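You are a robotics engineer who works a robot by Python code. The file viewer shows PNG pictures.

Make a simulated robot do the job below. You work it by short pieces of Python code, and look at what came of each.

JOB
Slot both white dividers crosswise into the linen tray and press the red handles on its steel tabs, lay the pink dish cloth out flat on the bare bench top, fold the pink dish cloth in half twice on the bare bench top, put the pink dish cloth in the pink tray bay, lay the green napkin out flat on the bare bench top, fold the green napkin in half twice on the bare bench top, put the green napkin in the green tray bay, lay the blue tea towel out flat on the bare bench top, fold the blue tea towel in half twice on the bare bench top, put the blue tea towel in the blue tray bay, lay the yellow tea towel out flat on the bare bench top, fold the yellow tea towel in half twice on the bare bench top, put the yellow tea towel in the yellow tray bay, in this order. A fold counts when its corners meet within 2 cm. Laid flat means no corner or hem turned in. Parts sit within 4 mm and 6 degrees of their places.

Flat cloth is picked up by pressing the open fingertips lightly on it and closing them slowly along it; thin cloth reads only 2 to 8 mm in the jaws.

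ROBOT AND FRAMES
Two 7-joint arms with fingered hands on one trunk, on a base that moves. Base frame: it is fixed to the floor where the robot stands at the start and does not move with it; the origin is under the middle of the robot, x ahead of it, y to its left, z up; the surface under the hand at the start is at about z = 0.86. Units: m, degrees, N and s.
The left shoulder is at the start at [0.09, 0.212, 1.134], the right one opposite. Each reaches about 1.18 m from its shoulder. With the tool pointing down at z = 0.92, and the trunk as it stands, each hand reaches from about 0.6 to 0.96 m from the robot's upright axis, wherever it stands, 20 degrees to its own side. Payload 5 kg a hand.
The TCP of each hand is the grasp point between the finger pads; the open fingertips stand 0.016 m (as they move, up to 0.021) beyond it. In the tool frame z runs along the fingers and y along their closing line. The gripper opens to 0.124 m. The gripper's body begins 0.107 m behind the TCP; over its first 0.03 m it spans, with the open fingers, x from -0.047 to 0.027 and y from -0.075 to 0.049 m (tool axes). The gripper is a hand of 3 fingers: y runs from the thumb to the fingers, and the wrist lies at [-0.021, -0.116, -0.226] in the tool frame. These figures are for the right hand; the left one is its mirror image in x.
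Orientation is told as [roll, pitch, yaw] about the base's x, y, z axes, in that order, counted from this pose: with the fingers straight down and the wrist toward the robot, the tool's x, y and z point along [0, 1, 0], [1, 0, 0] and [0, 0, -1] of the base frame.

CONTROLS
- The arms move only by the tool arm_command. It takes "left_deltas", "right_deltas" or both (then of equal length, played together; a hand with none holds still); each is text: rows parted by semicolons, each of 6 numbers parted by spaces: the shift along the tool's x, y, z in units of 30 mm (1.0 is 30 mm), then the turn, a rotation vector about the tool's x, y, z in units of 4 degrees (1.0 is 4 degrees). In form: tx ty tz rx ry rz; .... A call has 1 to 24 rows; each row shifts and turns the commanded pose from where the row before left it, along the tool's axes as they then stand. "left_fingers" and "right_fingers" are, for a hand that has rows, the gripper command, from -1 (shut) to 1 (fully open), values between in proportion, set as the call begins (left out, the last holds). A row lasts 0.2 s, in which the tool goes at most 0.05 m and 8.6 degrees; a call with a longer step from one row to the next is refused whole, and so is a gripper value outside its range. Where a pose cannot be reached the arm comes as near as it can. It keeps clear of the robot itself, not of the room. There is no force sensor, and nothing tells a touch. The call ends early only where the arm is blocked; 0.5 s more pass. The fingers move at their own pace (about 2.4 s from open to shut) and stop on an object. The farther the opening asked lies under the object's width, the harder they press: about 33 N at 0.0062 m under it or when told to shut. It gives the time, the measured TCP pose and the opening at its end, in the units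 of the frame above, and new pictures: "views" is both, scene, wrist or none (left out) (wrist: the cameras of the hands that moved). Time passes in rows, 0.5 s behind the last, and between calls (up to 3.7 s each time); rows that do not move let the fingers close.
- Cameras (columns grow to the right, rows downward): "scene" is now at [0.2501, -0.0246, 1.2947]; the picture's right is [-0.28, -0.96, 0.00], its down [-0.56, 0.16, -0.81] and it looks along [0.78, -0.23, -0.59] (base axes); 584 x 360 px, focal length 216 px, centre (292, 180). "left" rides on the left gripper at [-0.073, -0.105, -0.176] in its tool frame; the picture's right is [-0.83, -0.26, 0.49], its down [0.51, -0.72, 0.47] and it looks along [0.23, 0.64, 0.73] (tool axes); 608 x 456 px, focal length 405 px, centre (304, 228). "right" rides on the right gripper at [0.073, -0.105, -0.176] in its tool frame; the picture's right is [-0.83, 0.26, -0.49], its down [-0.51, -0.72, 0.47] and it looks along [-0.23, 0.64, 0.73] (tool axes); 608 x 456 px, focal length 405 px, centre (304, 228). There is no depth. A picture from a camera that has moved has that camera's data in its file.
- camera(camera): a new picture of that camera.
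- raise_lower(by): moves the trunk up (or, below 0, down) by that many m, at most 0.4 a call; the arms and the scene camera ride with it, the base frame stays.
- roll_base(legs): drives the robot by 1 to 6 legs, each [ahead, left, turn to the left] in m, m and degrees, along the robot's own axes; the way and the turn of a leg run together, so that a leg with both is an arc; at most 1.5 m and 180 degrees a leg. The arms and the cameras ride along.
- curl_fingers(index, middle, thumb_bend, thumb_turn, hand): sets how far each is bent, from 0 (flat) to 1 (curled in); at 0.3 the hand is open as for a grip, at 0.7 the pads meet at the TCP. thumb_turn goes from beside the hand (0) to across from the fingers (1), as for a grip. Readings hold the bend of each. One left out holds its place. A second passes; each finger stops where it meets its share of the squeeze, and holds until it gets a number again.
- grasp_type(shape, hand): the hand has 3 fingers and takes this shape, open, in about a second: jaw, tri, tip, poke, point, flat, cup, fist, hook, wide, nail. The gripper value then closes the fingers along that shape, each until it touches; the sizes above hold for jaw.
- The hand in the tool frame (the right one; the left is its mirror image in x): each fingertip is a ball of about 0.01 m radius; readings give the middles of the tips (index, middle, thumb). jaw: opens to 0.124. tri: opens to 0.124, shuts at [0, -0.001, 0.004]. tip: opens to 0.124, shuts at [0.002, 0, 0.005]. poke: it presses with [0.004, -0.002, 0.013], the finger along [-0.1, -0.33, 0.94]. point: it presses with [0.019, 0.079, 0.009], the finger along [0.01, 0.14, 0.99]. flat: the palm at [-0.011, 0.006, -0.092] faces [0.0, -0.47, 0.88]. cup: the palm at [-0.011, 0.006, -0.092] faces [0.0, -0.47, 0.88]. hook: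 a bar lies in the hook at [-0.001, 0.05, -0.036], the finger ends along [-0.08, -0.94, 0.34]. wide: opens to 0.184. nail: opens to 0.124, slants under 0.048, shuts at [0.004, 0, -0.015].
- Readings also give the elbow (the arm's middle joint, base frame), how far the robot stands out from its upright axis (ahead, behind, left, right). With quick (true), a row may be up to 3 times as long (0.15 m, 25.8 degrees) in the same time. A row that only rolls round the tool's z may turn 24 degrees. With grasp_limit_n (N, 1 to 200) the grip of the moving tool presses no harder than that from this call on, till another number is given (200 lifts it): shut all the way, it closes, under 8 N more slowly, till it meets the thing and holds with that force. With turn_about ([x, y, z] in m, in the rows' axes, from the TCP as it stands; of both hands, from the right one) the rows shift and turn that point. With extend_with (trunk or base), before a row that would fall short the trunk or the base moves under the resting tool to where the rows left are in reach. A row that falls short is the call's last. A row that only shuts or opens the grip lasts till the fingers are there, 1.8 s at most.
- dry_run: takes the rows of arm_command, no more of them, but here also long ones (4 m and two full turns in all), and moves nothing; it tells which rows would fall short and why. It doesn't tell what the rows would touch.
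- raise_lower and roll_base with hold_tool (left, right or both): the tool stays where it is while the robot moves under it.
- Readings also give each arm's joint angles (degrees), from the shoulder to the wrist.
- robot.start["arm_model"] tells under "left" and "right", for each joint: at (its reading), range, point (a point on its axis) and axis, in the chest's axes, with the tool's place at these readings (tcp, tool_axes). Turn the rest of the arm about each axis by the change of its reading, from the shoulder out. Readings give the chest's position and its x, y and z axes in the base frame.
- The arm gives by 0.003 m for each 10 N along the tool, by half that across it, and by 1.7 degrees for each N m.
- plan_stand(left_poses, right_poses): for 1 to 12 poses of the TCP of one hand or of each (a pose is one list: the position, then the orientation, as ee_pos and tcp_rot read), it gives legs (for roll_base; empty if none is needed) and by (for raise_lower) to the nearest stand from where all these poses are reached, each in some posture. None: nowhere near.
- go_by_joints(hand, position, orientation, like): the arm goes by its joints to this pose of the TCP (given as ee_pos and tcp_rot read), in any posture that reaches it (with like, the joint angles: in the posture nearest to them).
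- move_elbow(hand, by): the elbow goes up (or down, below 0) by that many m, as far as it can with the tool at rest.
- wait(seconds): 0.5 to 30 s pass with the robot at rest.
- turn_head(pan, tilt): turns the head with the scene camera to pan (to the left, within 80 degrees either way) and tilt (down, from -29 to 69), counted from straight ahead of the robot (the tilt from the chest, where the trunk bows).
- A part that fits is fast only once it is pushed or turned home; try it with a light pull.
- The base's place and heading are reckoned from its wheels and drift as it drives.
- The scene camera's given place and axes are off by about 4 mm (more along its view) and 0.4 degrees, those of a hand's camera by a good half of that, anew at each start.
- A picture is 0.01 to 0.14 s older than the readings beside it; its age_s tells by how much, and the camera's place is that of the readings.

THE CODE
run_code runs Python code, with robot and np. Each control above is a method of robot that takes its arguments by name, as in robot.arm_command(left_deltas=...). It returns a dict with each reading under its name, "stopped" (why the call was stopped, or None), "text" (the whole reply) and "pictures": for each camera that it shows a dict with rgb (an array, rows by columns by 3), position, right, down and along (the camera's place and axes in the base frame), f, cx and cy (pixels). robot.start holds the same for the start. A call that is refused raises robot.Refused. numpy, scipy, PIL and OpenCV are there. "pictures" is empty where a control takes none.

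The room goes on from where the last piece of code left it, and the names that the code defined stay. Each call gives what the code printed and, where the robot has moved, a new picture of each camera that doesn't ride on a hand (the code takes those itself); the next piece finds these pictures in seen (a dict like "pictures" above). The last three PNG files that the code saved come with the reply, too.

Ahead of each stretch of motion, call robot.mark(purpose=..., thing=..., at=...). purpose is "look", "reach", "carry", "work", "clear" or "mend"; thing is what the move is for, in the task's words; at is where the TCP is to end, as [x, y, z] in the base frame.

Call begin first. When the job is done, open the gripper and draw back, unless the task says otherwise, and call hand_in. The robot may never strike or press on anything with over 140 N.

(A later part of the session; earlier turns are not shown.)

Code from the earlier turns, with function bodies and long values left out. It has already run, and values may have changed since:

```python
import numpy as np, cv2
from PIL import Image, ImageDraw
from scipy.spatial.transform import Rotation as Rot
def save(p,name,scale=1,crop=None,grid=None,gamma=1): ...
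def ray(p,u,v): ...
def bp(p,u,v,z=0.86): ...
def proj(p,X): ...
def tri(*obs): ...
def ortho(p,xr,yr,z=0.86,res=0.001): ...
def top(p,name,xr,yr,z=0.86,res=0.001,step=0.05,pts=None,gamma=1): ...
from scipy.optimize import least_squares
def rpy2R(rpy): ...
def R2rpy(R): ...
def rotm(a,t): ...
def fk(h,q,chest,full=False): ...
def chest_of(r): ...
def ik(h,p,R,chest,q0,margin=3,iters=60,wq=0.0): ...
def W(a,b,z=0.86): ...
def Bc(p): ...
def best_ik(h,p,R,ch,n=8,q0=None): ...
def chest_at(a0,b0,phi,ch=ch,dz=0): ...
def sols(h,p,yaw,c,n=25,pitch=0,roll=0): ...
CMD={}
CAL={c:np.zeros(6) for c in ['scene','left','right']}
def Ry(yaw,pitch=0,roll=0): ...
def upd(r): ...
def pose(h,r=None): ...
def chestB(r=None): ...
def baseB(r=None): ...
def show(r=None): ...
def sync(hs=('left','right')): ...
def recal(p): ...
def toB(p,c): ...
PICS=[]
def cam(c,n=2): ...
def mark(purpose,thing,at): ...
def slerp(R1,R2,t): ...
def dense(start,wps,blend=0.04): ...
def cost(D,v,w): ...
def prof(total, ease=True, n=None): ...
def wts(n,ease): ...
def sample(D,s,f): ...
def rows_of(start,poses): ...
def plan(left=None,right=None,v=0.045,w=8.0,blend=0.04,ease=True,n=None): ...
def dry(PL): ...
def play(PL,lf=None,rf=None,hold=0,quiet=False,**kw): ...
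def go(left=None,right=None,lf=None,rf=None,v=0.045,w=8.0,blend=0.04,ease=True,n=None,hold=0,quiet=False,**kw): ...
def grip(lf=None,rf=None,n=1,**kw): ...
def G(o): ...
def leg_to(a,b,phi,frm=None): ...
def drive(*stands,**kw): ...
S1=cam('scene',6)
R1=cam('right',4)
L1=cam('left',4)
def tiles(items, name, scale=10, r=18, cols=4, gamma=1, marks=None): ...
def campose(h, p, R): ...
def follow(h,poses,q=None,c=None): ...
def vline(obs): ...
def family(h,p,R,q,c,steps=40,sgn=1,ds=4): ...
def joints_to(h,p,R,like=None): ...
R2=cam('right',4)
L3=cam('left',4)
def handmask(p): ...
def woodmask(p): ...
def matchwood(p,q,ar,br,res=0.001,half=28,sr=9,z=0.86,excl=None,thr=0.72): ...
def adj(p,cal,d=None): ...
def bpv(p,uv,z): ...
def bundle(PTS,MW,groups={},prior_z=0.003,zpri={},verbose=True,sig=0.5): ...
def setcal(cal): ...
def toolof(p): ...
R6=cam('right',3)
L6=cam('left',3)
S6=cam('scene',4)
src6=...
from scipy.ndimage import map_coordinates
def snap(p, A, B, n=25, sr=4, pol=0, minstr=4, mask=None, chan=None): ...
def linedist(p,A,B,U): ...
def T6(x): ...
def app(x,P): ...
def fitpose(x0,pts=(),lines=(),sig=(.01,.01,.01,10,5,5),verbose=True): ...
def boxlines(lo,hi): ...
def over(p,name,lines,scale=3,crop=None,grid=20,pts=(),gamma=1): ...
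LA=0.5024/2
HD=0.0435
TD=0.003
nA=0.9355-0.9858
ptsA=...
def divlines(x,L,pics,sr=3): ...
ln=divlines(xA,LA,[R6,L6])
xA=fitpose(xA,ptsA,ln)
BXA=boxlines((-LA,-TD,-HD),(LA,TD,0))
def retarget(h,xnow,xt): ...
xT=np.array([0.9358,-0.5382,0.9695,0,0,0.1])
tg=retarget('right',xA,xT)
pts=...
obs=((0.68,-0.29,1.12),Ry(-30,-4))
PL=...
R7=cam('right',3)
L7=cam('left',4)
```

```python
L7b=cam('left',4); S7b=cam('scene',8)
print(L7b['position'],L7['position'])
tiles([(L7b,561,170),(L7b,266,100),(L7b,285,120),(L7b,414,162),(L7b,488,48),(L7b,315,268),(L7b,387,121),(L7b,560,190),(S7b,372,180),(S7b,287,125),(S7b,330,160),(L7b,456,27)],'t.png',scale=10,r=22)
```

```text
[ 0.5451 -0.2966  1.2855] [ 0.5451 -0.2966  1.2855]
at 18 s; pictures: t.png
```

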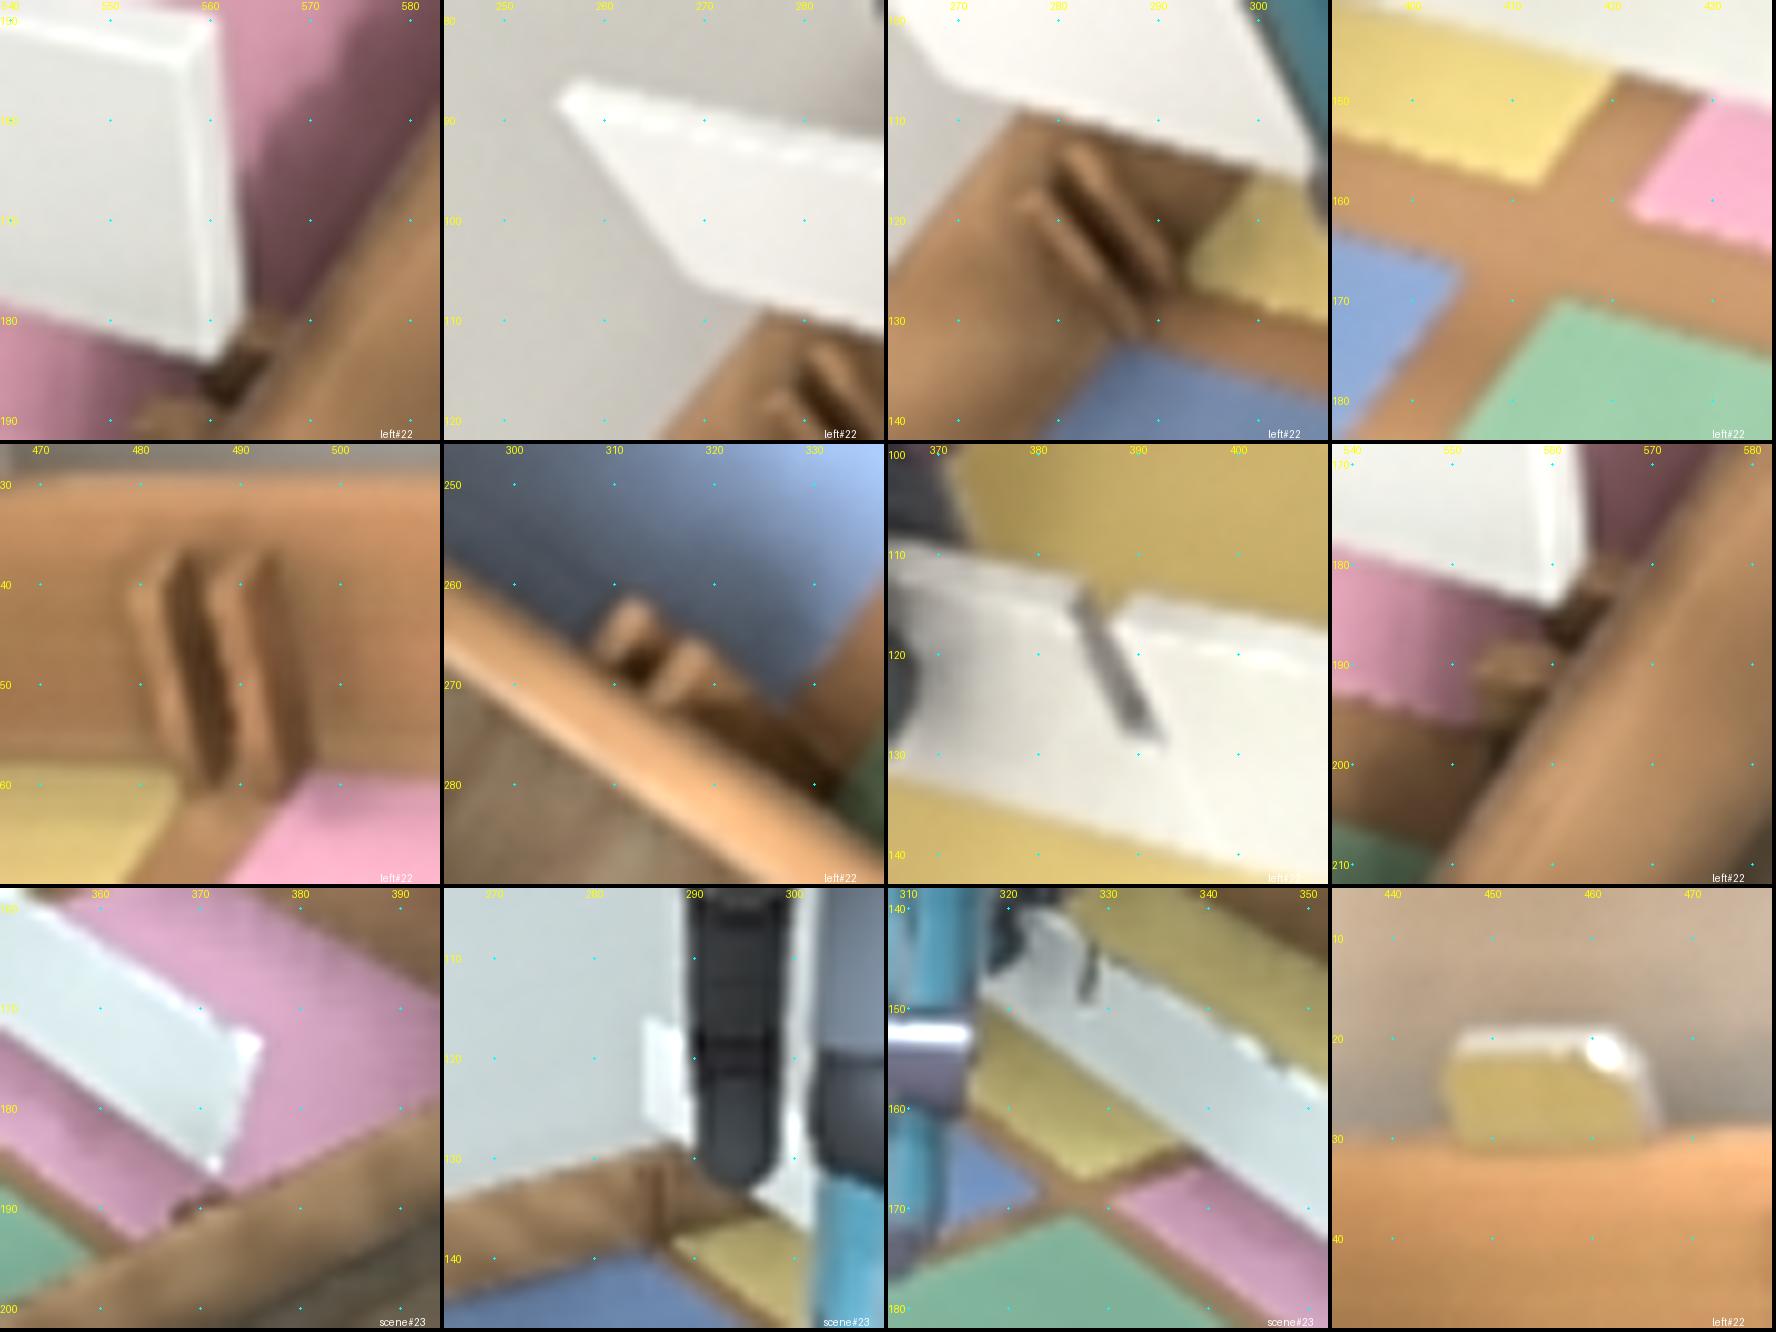

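```python
src7='''
CH={'blue':(-1,0,1),'green':(-1,1,0),'yellow':(-0.2,1,-0.8),'pink':(0,-0.5,0.8)}
def hsv_of(p):
    return cv2.cvtColor(cv2.GaussianBlur(np.asarray(p['rgb'],np.float32)/255,(0,0),0.8),cv2.COLOR_RGB2HSV)
def colmask(p,c,smin=0.18):
    h=hsv_of(p); H,S=h[...,0],h[...,1]
    lo,hi={'blue':(200,240),'green':(100,170),'yellow':(42,68),'pink':(300,352)}[c]
    return (H>lo)&(H<hi)&(S>smin)
def traylines(w=0.0077,xf=0.298,yl=0.2015,yr=-0.2035):
    # (colour, A, B, inward direction)
    L=[]
    for c,sx,sy in (('blue',1,1),('yellow',1,-1),('green',-1,1),('pink',-1,-1)):
        xe=xf if sx>0 else -0.195; ye=yl if sy>0 else yr
        L.append((c,'s',(sx*0.015,sy*w,0),(xe-sx*0.015,sy*w,0),(0,sy,0)))
        L.append((c,'s',(sx*w,sy*0.015,0),(sx*w,ye-sy*0.015,0),(sx,0,0)))
    return L
def trayobs(p,xt,sr=3):
    out=[]; hm=handmask(p); hs=hsv_of(p)
    wood=(hs[...,0]>15)&(hs[...,0]<40)&(hs[...,1]>0.28)
    for c,k,A,B,n in traylines():
        A,B,n=map(np.array,(A,B,n)); cm=colmask(p,c); Aw,Bw=app(xt,A),app(xt,B); mid=(Aw+Bw)/2
        if (mid-p['position'])@p['along']<0.05: continue
        uA,uB,uC=proj(p,[mid,mid+(Bw-Aw)*0.05,app(xt,(A+B)/2+0.01*n)]); t=uB-uA; t/=np.linalg.norm(t); nr=np.array([t[1],-t[0]]); pol=np.sign((uC-uA)@nr)
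        U=snap(p,Aw,Bw,n=24,sr=sr,pol=pol,mask=hm,chan=CH[c],minstr=6)
        keep=[]; d=4 if p['cam']!='scene' else 2.5; d2=3 if p['cam']!='scene' else 1.3
        for u in U:
            a=(u+pol*nr*d).astype(int); b=(u-pol*nr*d2).astype(int)
            try: keep.append(cm[a[1],a[0]] and wood[b[1],b[0]])
            except IndexError: keep.append(False)
        U=U[np.array(keep,bool)] if len(U) else U
        if len(U)>=3: out.append((A,B,U))
    return out
def lock(p,xt,pts=(),sig=(.0015,.0015,.0015,.003,.003,.003),verbose=True):
    # refine one picture's pose on the tray
    recal(p)
    for it in range(2):
        ob=trayobs(p,xt,3 if p['cam']!='scene' else 2)
        def f(d):
            q=adj(p,CAL,d); r=[d/np.array(sig)]
            for A,B,U in ob: r.append(linedist(q,app(xt,A),app(xt,B),U)/0.3/np.sqrt(max(1,len(U)/6)))
            for P,u,v in pts: r.append((proj(q,app(xt,P))-[u,v])/0.5)
            return np.concatenate(r)
        s=least_squares(f,np.zeros(6),loss='soft_l1',x_scale=0.001); p.update(adj(p,CAL,s.x))
    if verbose: print('lock',p['cam'],p['id'],np.round(s.x[:3]*1000,1),np.round(np.degrees(s.x[3:]),2),[(len(U),round(float(np.median(linedist(p,app(xt,A),app(xt,B),U))),2)) for A,B,U in ob],[np.round(proj(p,app(xt,P))-[u,v],1).tolist() for P,u,v in pts])
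    return p
'''
exec(src7)
xTray=np.array([0.8848,-0.5381,0.8677,0,0,0.1])
ln=[]
for p in [R1,R2,L3,L7b]:
    recal(p); ln+=[(p,A,B,U) for A,B,U in trayobs(p,xTray)]
xTray=fitpose(xTray,(),ln,sig=(.005,.005,.001,.01,.01,1))
for p in [R1,R2,L7b,S7b,S1]: lock(p,xTray)
def intray(X): R,t=T6(xTray); return R.T@(np.asarray(X)-t)
for n,ob in {'Frl':[(R1,207.3,28.3),(R2,476,404.5),(L7b,277.3,118),(L1,591.3,29.8)],'Frr':[(R1,214.8,32),(R2,480,413.5),(L7b,281.5,112.7),(L1,598.7,23.5)],
   'Nrl':[(R1,117.3,318.5),(L7b,556.5,190.5)],'Nrr':[(R1,130.5,320.8),(L7b,565,181.5)],'Lrn':[(R2,243.5,345),(L7b,316.7,268.5)],'Lrf':[(R2,252.7,341.5),(L7b,311,264)]}.items():
    X_,e=tri(*ob); print(n,intray(X_),e)
for n,uv in (('Rrf',(481.3,38.5)),('Rrn',(489.3,38.8))): print(n,intray(bp(L7b,*uv,0.902)))
```

```text
pose [ 0.886  -0.5382  0.8663  0.0027  0.013   0.2125] sd [0.0001 0.0001 0.0002 0.0104 0.0203 0.021 ]
 pts []
 lines [('r', 24, -0.12, 0.07), ('r', 23, -0.32, 0.07), ('r', 24, 0.05, 0.06), ('r', 23, 0.32, 0.08), ('r', 24, 0.34, 0.06), ('r', 22, -0.4, 0.07), ('r', 23, 0.06, 0.05), ('r', 23, 0.32, 0.04), ('r', 5, 0.06, 0.04), ('r', 6, -0.18, 0.06), ('l', 20, -0.38, 0.06), ('l', 12, 0.27, 0.11), ('l', 20, -0.58, 0.15), ('l', 8, 0.21, 0.03), ('l', 24, 0.33, 0.05), ('l', 23, 0.32, 0.05), ('l', 23, 0.27, 0.11), ('l', 16, -0.09, 0.08), ('l', 24, -0.38, 0.08), ('l', 24, 0.35, 0.11), ('l', 23, -0.38, 0.08), ('l', 17, -0.16, 0.1)]
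lock right 4 [ 0.3 -0.1  1. ] [ 0.03 -0.04  0.  ] [(24, -0.02), (23, 0.03), (24, 0.04), (23, -0.01), (24, 0.18), (22, 0.0), (23, -0.09), (23, -0.01)] []
lock right 6 [0.  0.1 0.2] [ 0.   -0.01 -0.02] [(5, 0.02), (6, -0.06)] []
lock left 22 [ 0.2  1.1 -0.2] [ 0.05 -0.01 -0.06] [(24, 0.02), (23, -0.01), (23, -0.02), (17, 0.05), (24, -0.01), (24, 0.02), (23, -0.0), (17, -0.02)] []
lock scene 23 [ 0.2 -0.1 -0.1] [-0.04  0.   -0.13] [(3, 0.19), (6, -0.05), (16, 0.15), (9, 0.01)] []
lock scene 3 [ 0.2 -0.2 -0.1] [-0.03  0.01 -0.12] [(9, 0.05), (6, -0.05), (8, 0.1), (23, 0.0)] []
Frl [0.2971 0.0059 0.0358] [array([ 0.5, -0.3]), array([-0.2,  0.7]), array([-0.6,  0.2]), array([0.1, 0.7])]
Frr [ 0.2973 -0.0067  0.0353] [array([0.4, 0.1]), array([0.3, 0.5]), array([-0.6,  0.6]), array([0.4, 0.1])]
Nrl [-0.195   0.0061  0.0362] [array([ 0.1, -0.2]), array([0.2, 0.1])]
Nrr [-0.1962 -0.0056  0.0373] [array([-0.2,  1. ]), array([-1.1, -0.4])]
Lrn [-0.0077  0.2014  0.04  ] [array([-0.1,  0.4]), array([-0.3,  0.1])]
Lrf [0.0031 0.2009 0.0417] [array([-0.1,  0.6]), array([-0.5,  0.2])]
Rrf [ 0.008  -0.2029  0.0357]
Rrn [-0.0044 -0.2024  0.0357]
at 18 s; pictures: none, as the robot has not moved
```

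```python
TD=0.0028
ptsA=[(L7b,(-LA,TD,0),557.7,154.8),(L7b,(-LA,-TD,0),560.6,150),(L7b,(-LA,TD,-HD),560.2,184.6),(L7b,(-LA,-TD,-HD),563.6,179.6),(L7b,(LA,TD,0),254.8,88.3),(L7b,(LA,-TD,0),257.5,85.6),(L7b,(LA,TD,-HD),268.8,106.3),
 (L7b,(nA+.004,0,0),383.7,113.5),(L7b,(nA-.004,0,0),388.4,115.3),(S7b,(-LA,-TD,0),376.3,173.2),(S7b,(-LA,TD,-HD),371.3,187.3),(S7b,(LA,TD,0),284.8,115.7)]
x1=fitpose(xT,ptsA,sig=(.01,.01,.0015,3,3,5))
ln=divlines(x1,LA,[L7b,S7b],sr=2); x1=fitpose(np.r_[x1[:2],xT[2],x1[3:]],ptsA,ln,sig=(.01,.01,.0015,3,3,5))
print('ends in tray (bottom centre):',[intray(app(x1,(s*LA,0,-HD))) for s in(-1,1)],'notch',intray(app(x1,(nA,0,0))))
print(toolof(R7)[0],R2rpy(toolof(R7)[1]),toolof(R6)[0],R2rpy(toolof(R6)[1]))
over(L7b,'l.png',[app(x1,l) for l in BXA],4,(220,20,608,300),pts=np.concatenate([l[3] for l in ln if l[0] is L7b]))
```

```text
pose [ 0.9348 -0.5353  0.9679  0.5434 -0.8627 -0.6951] sd [0.0007 0.0007 0.0009 0.6279 0.1631 0.1278]
 pts [[-0.1, -0.2], [0.4, -0.2], [0.2, -0.2], [-0.0, 0.3], [0.3, -0.4], [-0.4, 0.0], [0.1, -0.2], [-0.3, 0.8], [-0.1, 0.0], [-0.4, 0.2], [-0.5, -0.8], [-0.0, 0.4]]
 lines []
pose [ 0.9351 -0.5351  0.9673 -0.0808 -0.8856 -0.6058] sd [0.0005 0.0005 0.0006 0.2806 0.1184 0.0882]
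 pts [[-0.2, 0.1], [0.3, 0.0], [0.3, -0.4], [0.0, 0.1], [0.1, 0.1], [-0.6, 0.4], [0.1, 0.0], [-0.4, 1.1], [-0.1, 0.4], [-0.5, 0.3], [-0.4, -0.7], [-0.1, 0.5]]
 lines [('l', 20, -0.36, 0.59), ('l', 44, 0.24, 0.21), ('l', 45, 0.05, 0.17), ('s', 44, -0.02, 0.46), ('s', 45, -0.01, 0.08)]
ends in tray (bottom centre): [array([-0.2014,  0.0064,  0.0537]), array([ 0.3009, -0.0008,  0.0615])] notch [-0.0012  0.0036  0.1003]
[ 0.9345 -0.5349  0.9576] [ 0.4528 -2.1248 88.661 ] [ 0.9758 -0.2222  0.9907] [ 0.1723 -0.4242 90.3391]
at 18 s; pictures: l.png
```

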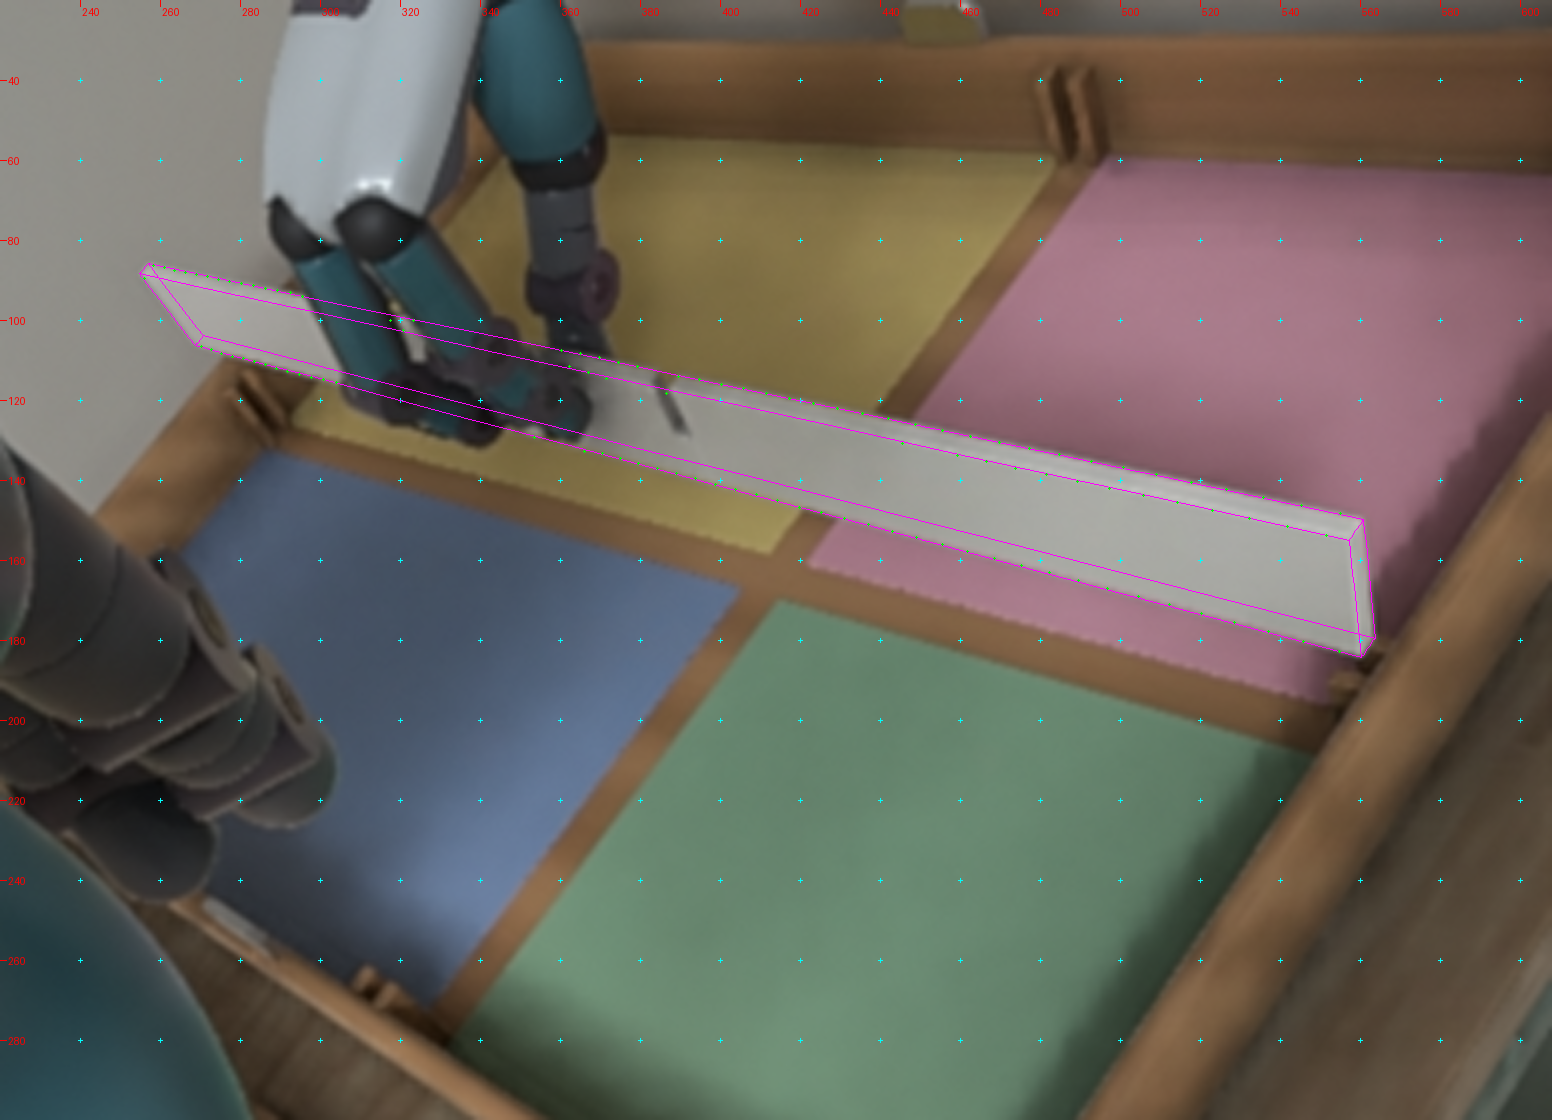

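```python
def fromtray(P): return app(xTray,P)
def divtarget(h,cx=0.0508,cy=0,yaw=0): return np.r_[fromtray((cx,cy,h+HD)),0,0,xTray[5]+yaw]
xt=divtarget(0.049)
tg=retarget('right',x1,xt)
go(right=[tg],n=2,hold=1)
def measA(xg,ends=True,L=LA,tag='l.png',crop=(220,20,608,300)):
    Lp=lock(cam('left',4),xTray,verbose=False); Sp=lock(cam('scene',6),xTray,verbose=False)
    x=np.array(xg,float)
    for sr in (4,2):
        ln=divlines(x,L,[Lp,Sp],sr=sr)
        for s in (-1,1):
            for p in (Lp,Sp):
                loc=T6(x)[0].T@(p['position']-x[:3]); side=np.sign(loc[1])
                y=-side*TD if s*loc[0]>L else side*TD   # silhouette edge of the end
                A,B=np.array([s*L,y,-0.006]),np.array([s*L,y,-HD+0.006])
                uA,uB,uC=proj(p,app(x,[A,B,(A+B)/2-[s*0.01,0,0]])); t=uB-uA; pol=np.sign((uC-uA)@np.array([t[1],-t[0]]))
                ln.append((p,A,B,snap(p,app(x,A),app(x,B),n=8,sr=sr if p is Lp else 1.5,pol=pol,minstr=8,mask=handmask(p))))
        x=fitpose(xg,(),ln,sig=(.005,.005,.0012,2,1,2),verbose=sr==2)
    print('ends (bottom centre, tray):',[np.round(intray(app(x,(s*L,0,-HD))),4) for s in(-1,1)])
    over(Lp,tag,[app(x,l) for l in boxlines((-L,-TD,-HD),(L,TD,0))],4,crop,pts=np.concatenate([l[3] for l in ln if l[0] is Lp]))
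    return x,Lp,Sp
x2,Lp,Sp=measA(xt)
```

```text
t 19.0 stopped: None base [  0.1485  -0.0008 -14.7   ] chest z 1.1469
  left [ 0.6782 -0.2926  1.1198] [  0.2  -4.  -30. ] open 0.1237 elb [0.76 0.18 1.22] q [ 133   18  -72  120   67 -100   81] err [-1.8 -2.6 -0.2]
  right [ 0.9366 -0.539   0.9503] [ 1.3 -2.1 89.6] open 0.0 elb [ 0.54 -0.55  1.11] q [ 118   31  -65   38  109 -105  -91] err [ 0.7  1.1 -0. ]
pose [ 0.937  -0.5395  0.9591 -0.0958  0.0707  0.2834] sd [0.0004 0.0005 0.0006 0.3    0.1189 0.0748]
 pts []
 lines [('l', 17, -0.38, 0.39), ('l', 46, 0.34, 0.43), ('l', 44, 0.02, 0.15), ('s', 47, 0.11, 0.47), ('s', 49, 0.01, 0.2), ('l', 8, 0.06, 0.07), ('s', 8, -0.21, 0.16), ('l', 8, 0.04, 0.08), ('s', 8, -0.14, 0.05)]
ends (bottom centre, tray): [array([-0.2002, -0.0019,  0.0496]), array([ 0.3022, -0.0013,  0.0491])]
at 19 s; pictures: scene, l.png
```

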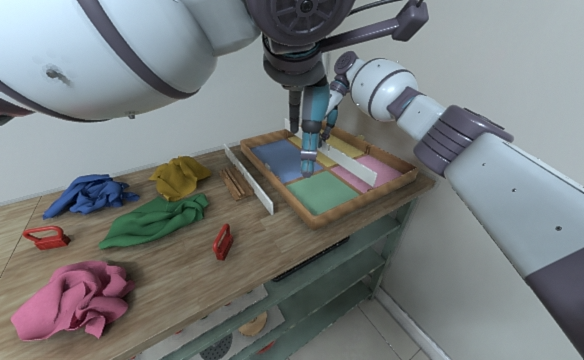

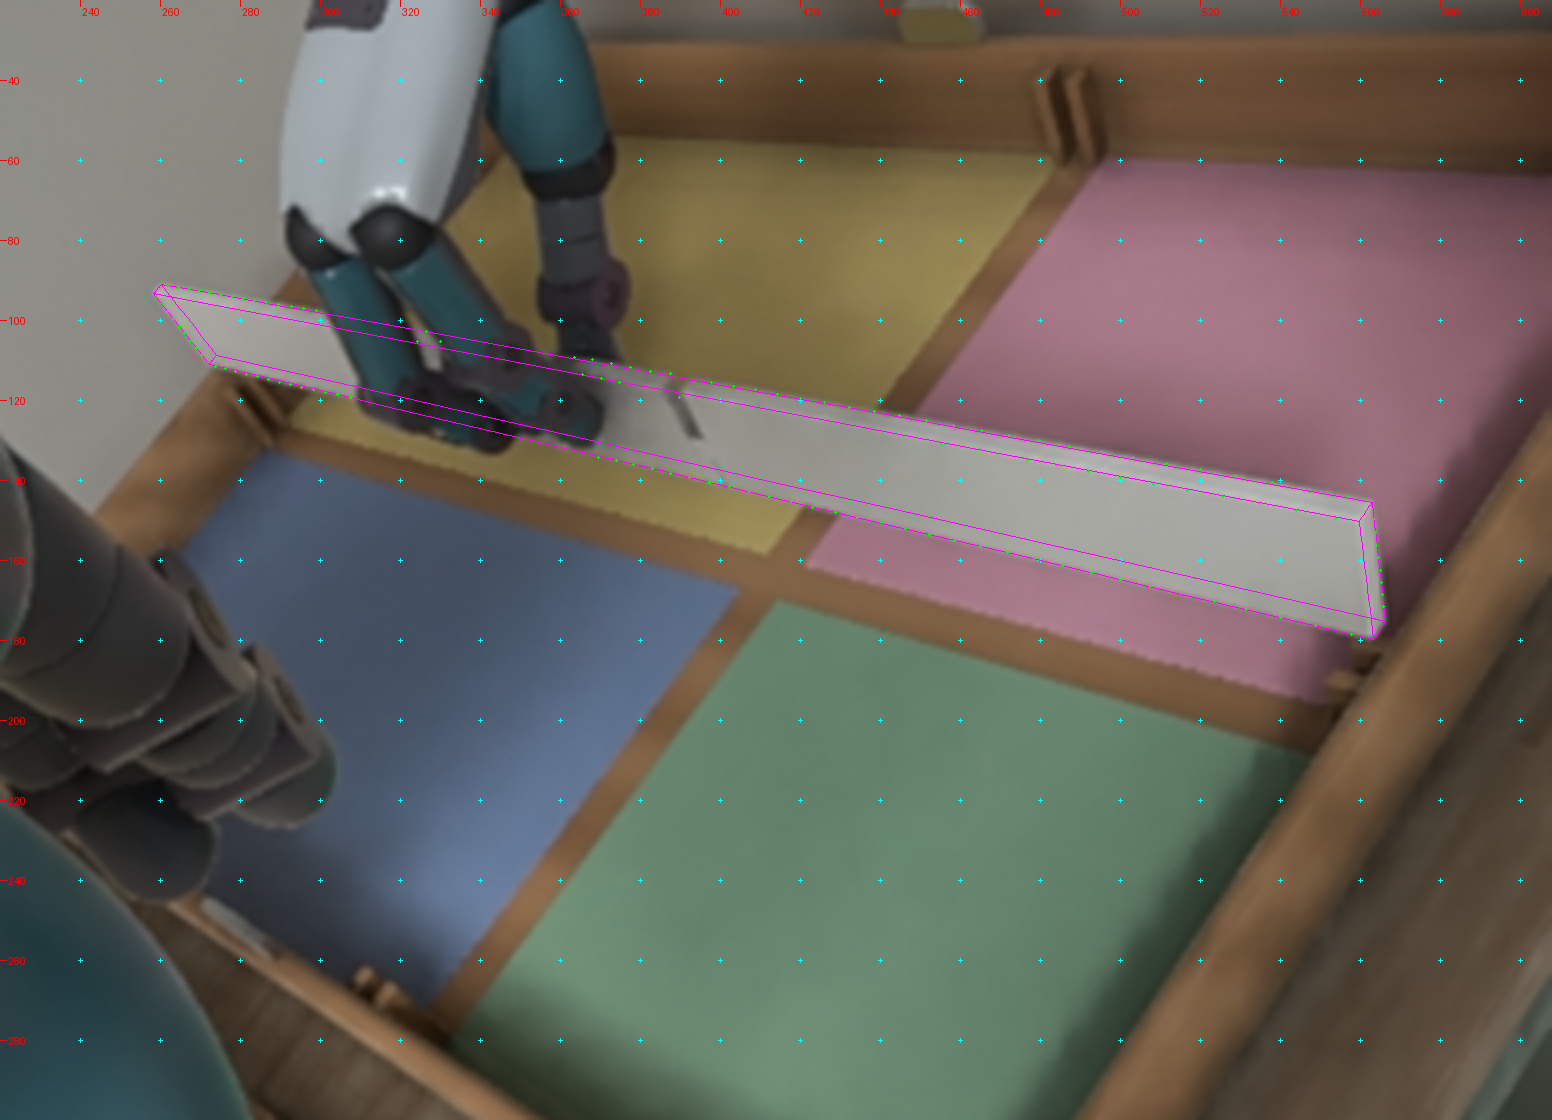

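```python
xt=divtarget(0.040,yaw=-0.05)
tg=retarget('right',np.r_[x2[:3],0,0,x2[5]],xt)
go(right=[tg],n=2,hold=1)
x3,Lp,Sp=measA(xt)
```

```text
t 19.8 stopped: None base [  0.1485  -0.0008 -14.7   ] chest z 1.1469
  left [ 0.6772 -0.2913  1.1195] [  0.2  -4.  -30. ] open 0.1237 elb [0.76 0.18 1.22] q [ 133   18  -72  120   67 -100   81] err [-2.8 -1.3 -0.5]
  right [ 0.9369 -0.5381  0.9399] [ 1.4 -2.  89.6] open 0.0 elb [ 0.54 -0.55  1.1 ] q [ 118   31  -64   38  108 -104  -91] err [ 1.2  0.5 -1. ]
pose [ 0.9361 -0.5375  0.9503 -0.1628  0.1004  0.3245] sd [0.0004 0.0005 0.0006 0.2994 0.1225 0.0755]
 pts []
 lines [('l', 20, -0.33, 0.31), ('l', 45, 0.34, 0.21), ('l', 44, 0.05, 0.18), ('s', 47, 0.17, 0.41), ('s', 49, -0.06, 0.24), ('l', 8, -0.0, 0.08), ('s', 8, -0.07, 0.37), ('l', 8, 0.07, 0.07), ('s', 8, -0.26, 0.09)]
ends (bottom centre, tray): [array([-0.2012, -0.0001,  0.0409]), array([0.3012, 0.0009, 0.0401])]
at 20 s; pictures: scene, l.png
```

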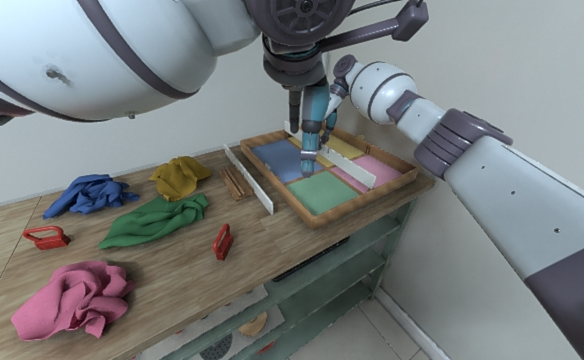

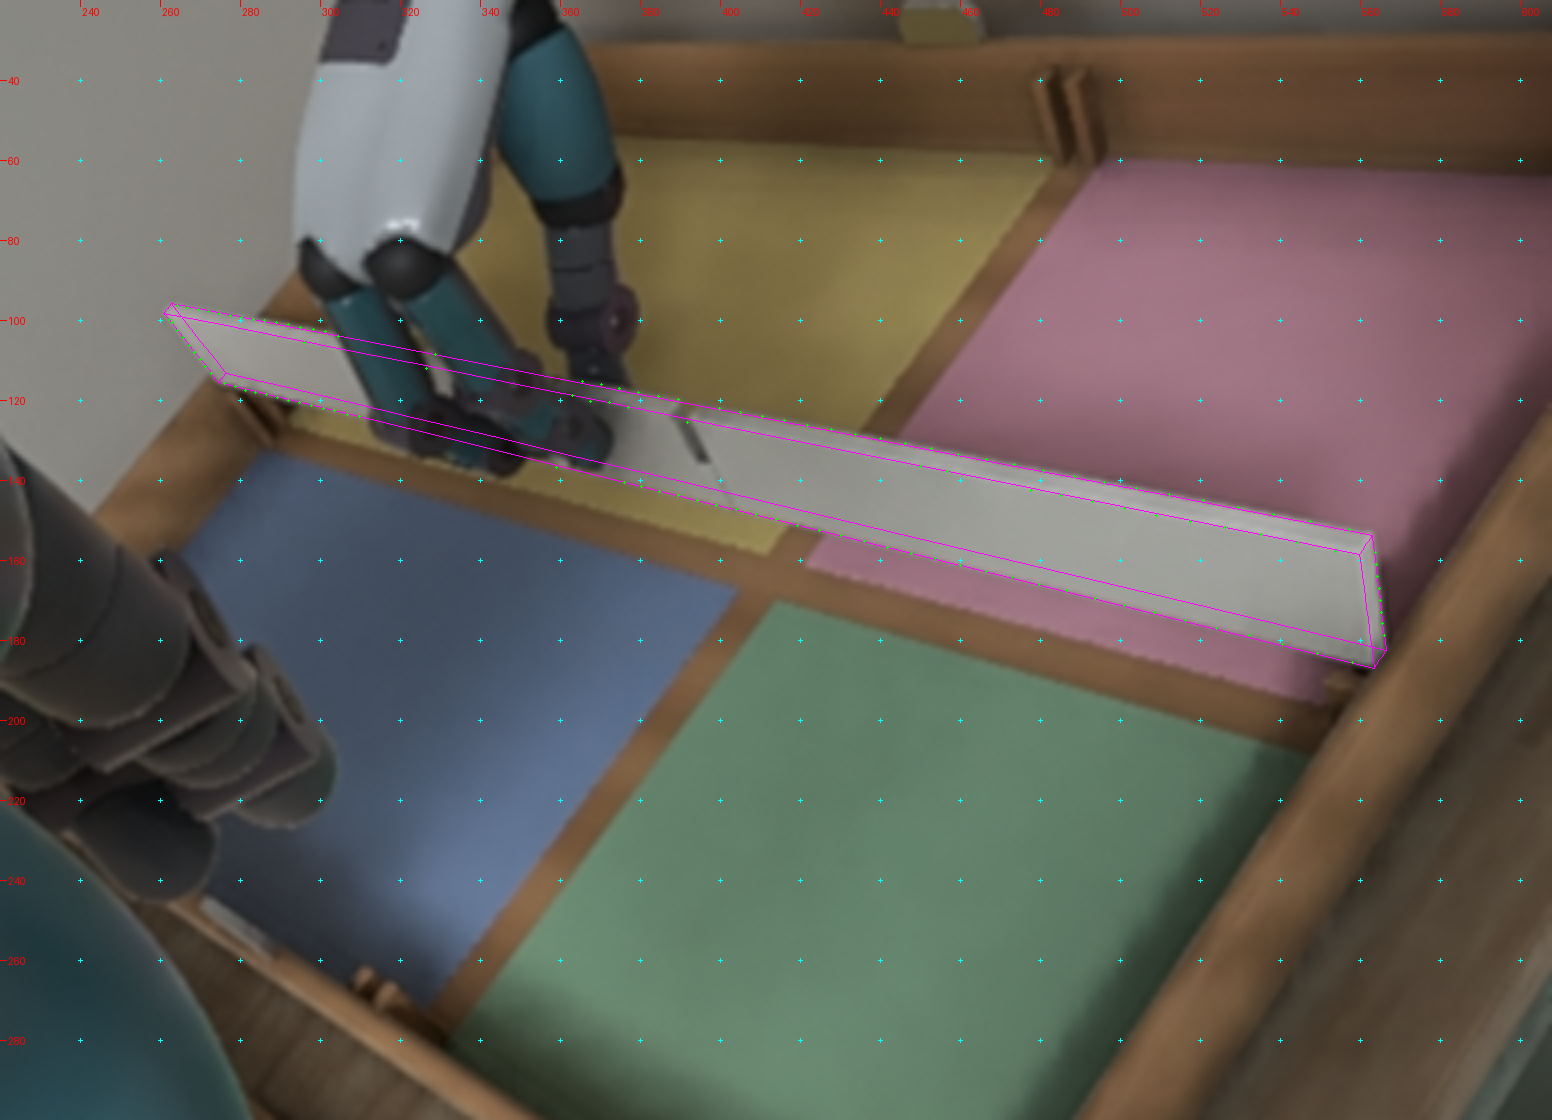

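```python
xt=divtarget(0.038,cx=0.0505,yaw=-0.05); xt2=divtarget(0.026,cx=0.0505,yaw=-0.05)
xn=np.r_[x3[:3],0,0,x3[5]]
PL={'right':[retarget('right',xn,xt)]+[retarget('right',xn,xt+(xt2-xt)*t) for t in (0.3,0.65,1)]}
play(PL,hold=1)
x4,Lp,Sp=measA(xt2)
```

```text
t 21.1 stopped: None base [  0.1485  -0.0008 -14.7   ] chest z 1.1427
  left [ 0.6769 -0.2911  1.1197] [  0.2  -4.  -30. ] open 0.1237 elb [0.76 0.18 1.23] q [ 134   18  -72  120   68 -100   82] err [-3.1 -1.1 -0.3]
  right [ 0.9384 -0.5385  0.9264] [ 1.4 -2.  89.6] open 0.0 elb [ 0.53 -0.55  1.11] q [ 118   31  -67   37  110 -104  -92] err [ 2.3  0.7 -0. ]
pose [ 0.9283 -0.5323  0.9447  7.3921  3.2902 -0.9779] sd [0.0006 0.0007 0.0009 0.6205 0.1643 0.1093]
 pts []
 lines [('l', 7, 0.52, 0.88), ('l', 25, 0.23, 0.98), ('l', 46, -0.03, 1.18), ('s', 43, -0.38, 0.34), ('s', 46, 0.59, 0.67), ('l', 5, 0.15, 0.5), ('s', 8, -0.41, 0.19), ('l', 7, 0.41, 0.88), ('s', 8, -0.01, 0.4)]
ends (bottom centre, tray): [array([-0.2108,  0.0165,  0.0497]), array([0.2906, 0.0061, 0.021 ])]
at 21 s; pictures: scene, l.png
```

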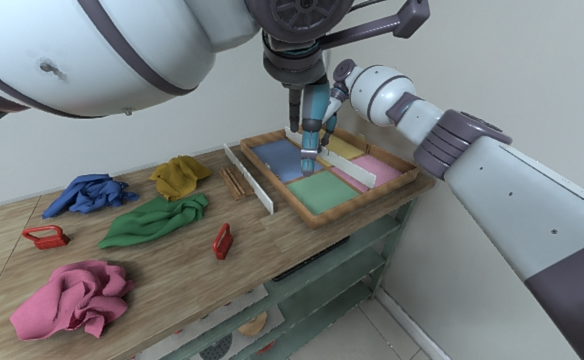

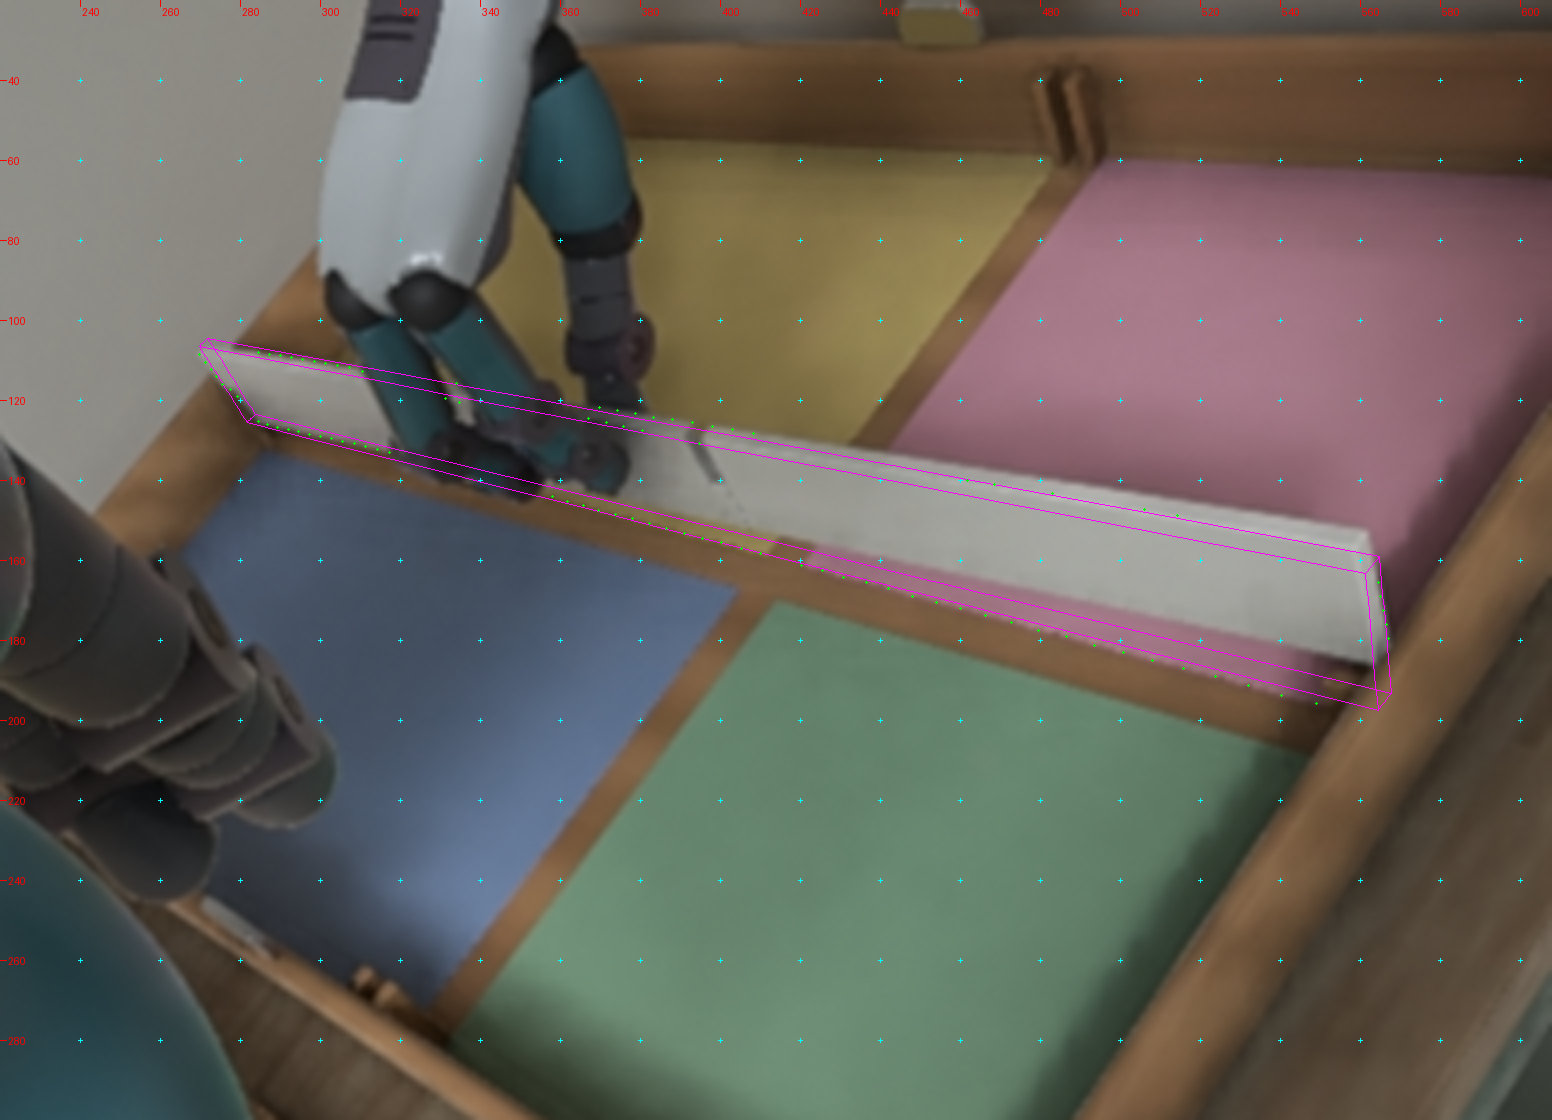

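```python
L8,S8=Lp,Sp
prevL=[p for p in PICS if p['cam']=='left'][-2]
tiles([(L8,561,172),(prevL,561,172),(L8,279,117),(S8,372,182),(S8,287,132),(L8,396,134)],'t.png',scale=12,r=24,cols=3,gamma=0.7)
```

```text
at 21 s; pictures: t.png
```

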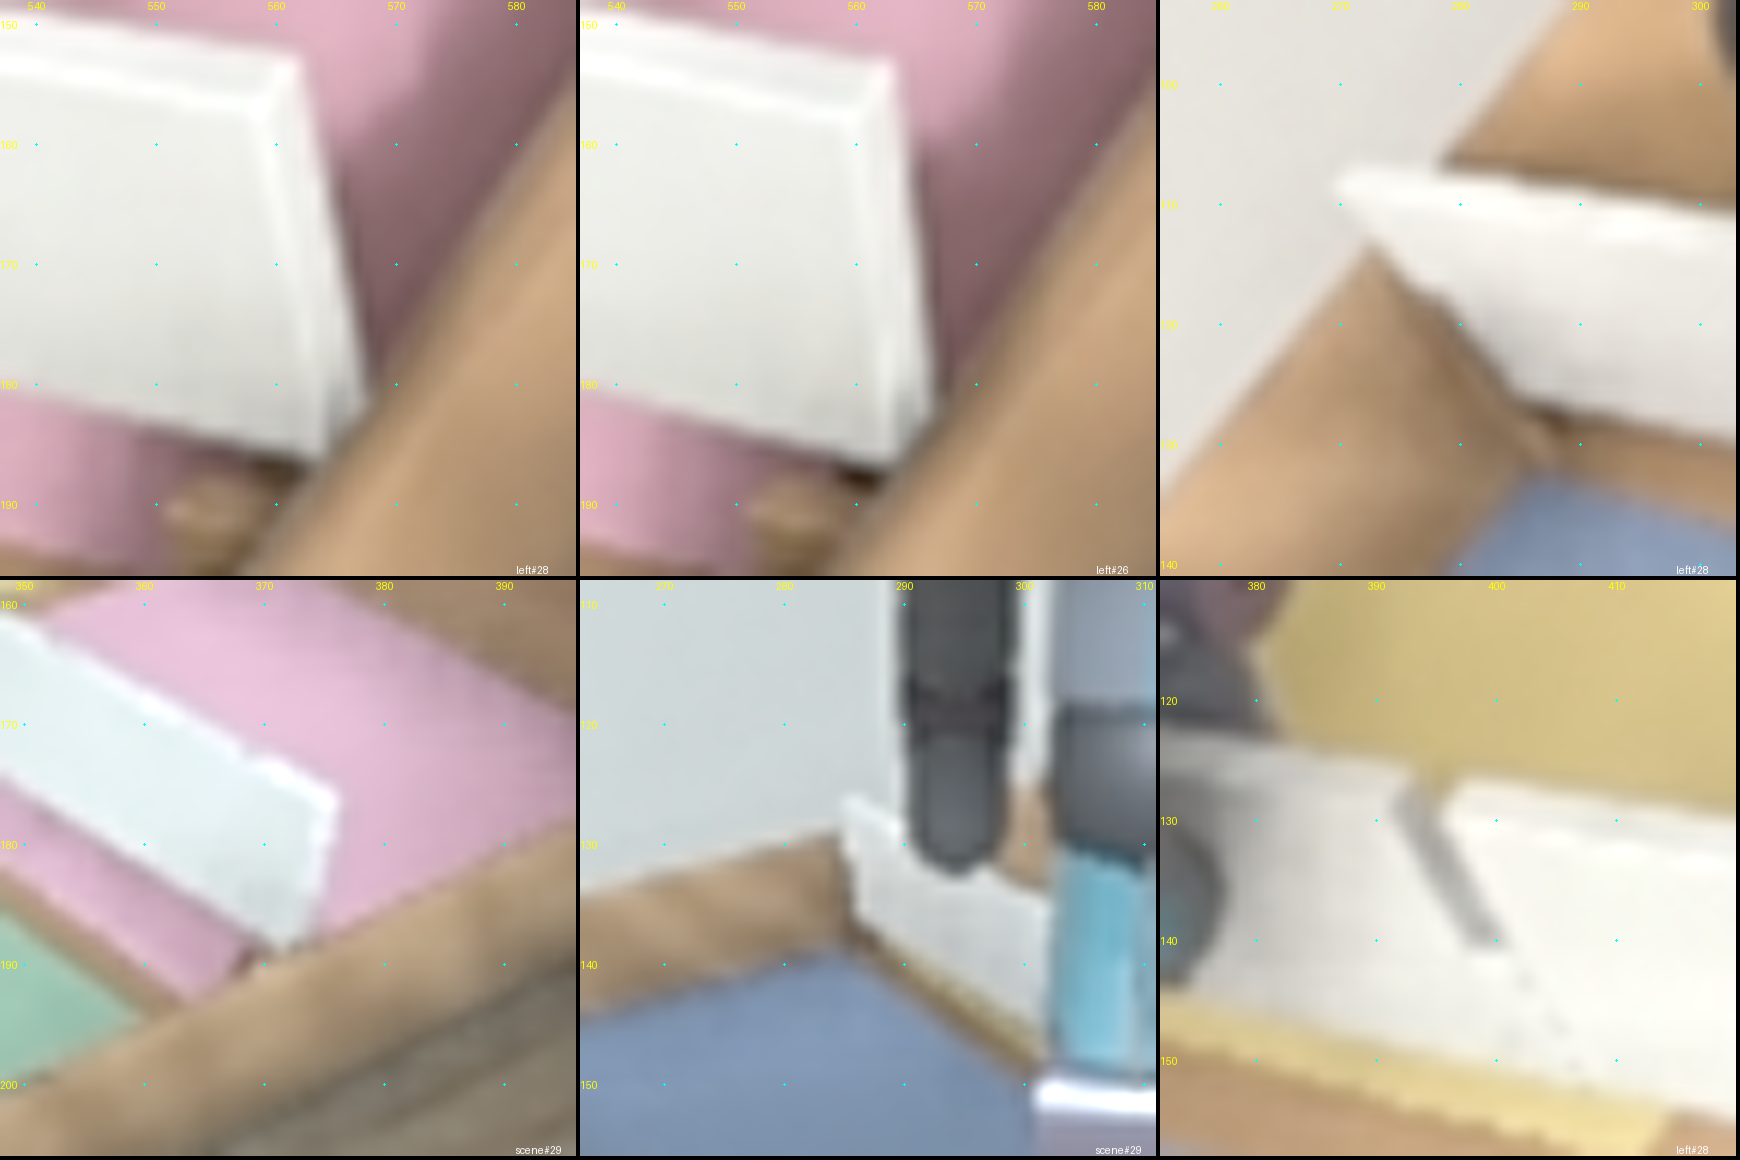

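```python
ptsA=[(L8,(-LA,TD,0),558.8,157.3),(L8,(-LA,-TD,0),561.8,152.6),(L8,(-LA,TD,-HD),564.3,186.8),(L8,(-LA,-TD,-HD),568,181.7),(L8,(LA,TD,0),269.3,109),
 (L8,(nA+.004,0,0),392,127.5),(L8,(nA-.004,0,0),396.7,128.2),(S8,(-LA,-TD,0),376.4,175.7),(S8,(LA,TD,0),284.7,126)]
x4=fitpose(xt2,ptsA,sig=(.01,.01,.002,3,5,5))
ln=divlines(x4,LA,[L8,S8],sr=1.5); x4=fitpose(x4,ptsA,ln,sig=(.01,.01,.002,3,5,5))
print([intray(app(x4,(s*LA,0,-HD))) for s in(-1,1)])
# wall: inner silhouette of the near wall seen from R1 and L8; far wall foot
for z in (0.038,0.042,0.046):
    print(z,[intray(bp(p,u,v,xTray[2]+z))[0].round(4) for p,u,v in [(R1,105,321.5),(R1,140,328),(L8,557,195.5),(L8,580,163.5),(S8,380,186),(S8,350,199.5)]])
print('far foot',[intray(bp(p,u,v,xTray[2]))[0].round(4) for p,u,v in [(R1,192,39.5),(R1,225,56.5),(L8,279.5,140),(L1,560,83)]])
top(R2,'r.png',(0.66,1.22),(-0.58,-0.28),z=0.908,res=0.0005)
top(R1,'r2.png',(0.65,0.72),(-0.6,-0.48),z=0.903,res=0.0001,step=0.01)
```

```text
pose [ 0.9382 -0.5396  0.9353  0.4231  2.8917  0.561 ] sd [0.0008 0.0008 0.0011 0.7985 0.2151 0.173 ]
 pts [[0.1, -0.0], [0.2, 0.0], [0.4, -0.4], [-0.4, 0.3], [0.2, -0.2], [-0.3, -0.0], [-0.3, 0.0], [-0.2, 0.2], [-0.2, 0.4]]
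 lines []
pose [ 0.9377 -0.5389  0.936  -0.3553  2.9715  0.4702] sd [0.0005 0.0005 0.0007 0.3119 0.146  0.1112]
 pts [[-0.0, 0.2], [0.1, 0.2], [0.7, -0.5], [-0.1, 0.1], [0.2, -0.2], [-0.5, 0.0], [-0.5, 0.1], [-0.2, 0.1], [-0.2, 0.3]]
 lines [('l', 23, -0.47, 0.38), ('l', 46, 0.29, 0.16), ('l', 42, 0.02, 0.14), ('s', 45, 0.08, 0.38), ('s', 53, 0.0, 0.38)]
[array([-0.2014, -0.0023,  0.0393]), array([ 0.3003, -0.0001,  0.0133])]
0.038 [np.float64(-0.2007), np.float64(-0.2002), np.float64(-0.1995), np.float64(-0.2008), np.float64(-0.2025), np.float64(-0.2003)]
0.042 [np.float64(-0.202), np.float64(-0.2015), np.float64(-0.201), np.float64(-0.2023), np.float64(-0.2055), np.float64(-0.2033)]
0.046 [np.float64(-0.2033), np.float64(-0.2028), np.float64(-0.2025), np.float64(-0.2038), np.float64(-0.2086), np.float64(-0.2064)]
far foot [np.float64(0.3017), np.float64(0.3), np.float64(0.2988), np.float64(0.2948)]
at 21 s; pictures: r.png, r2.png
```

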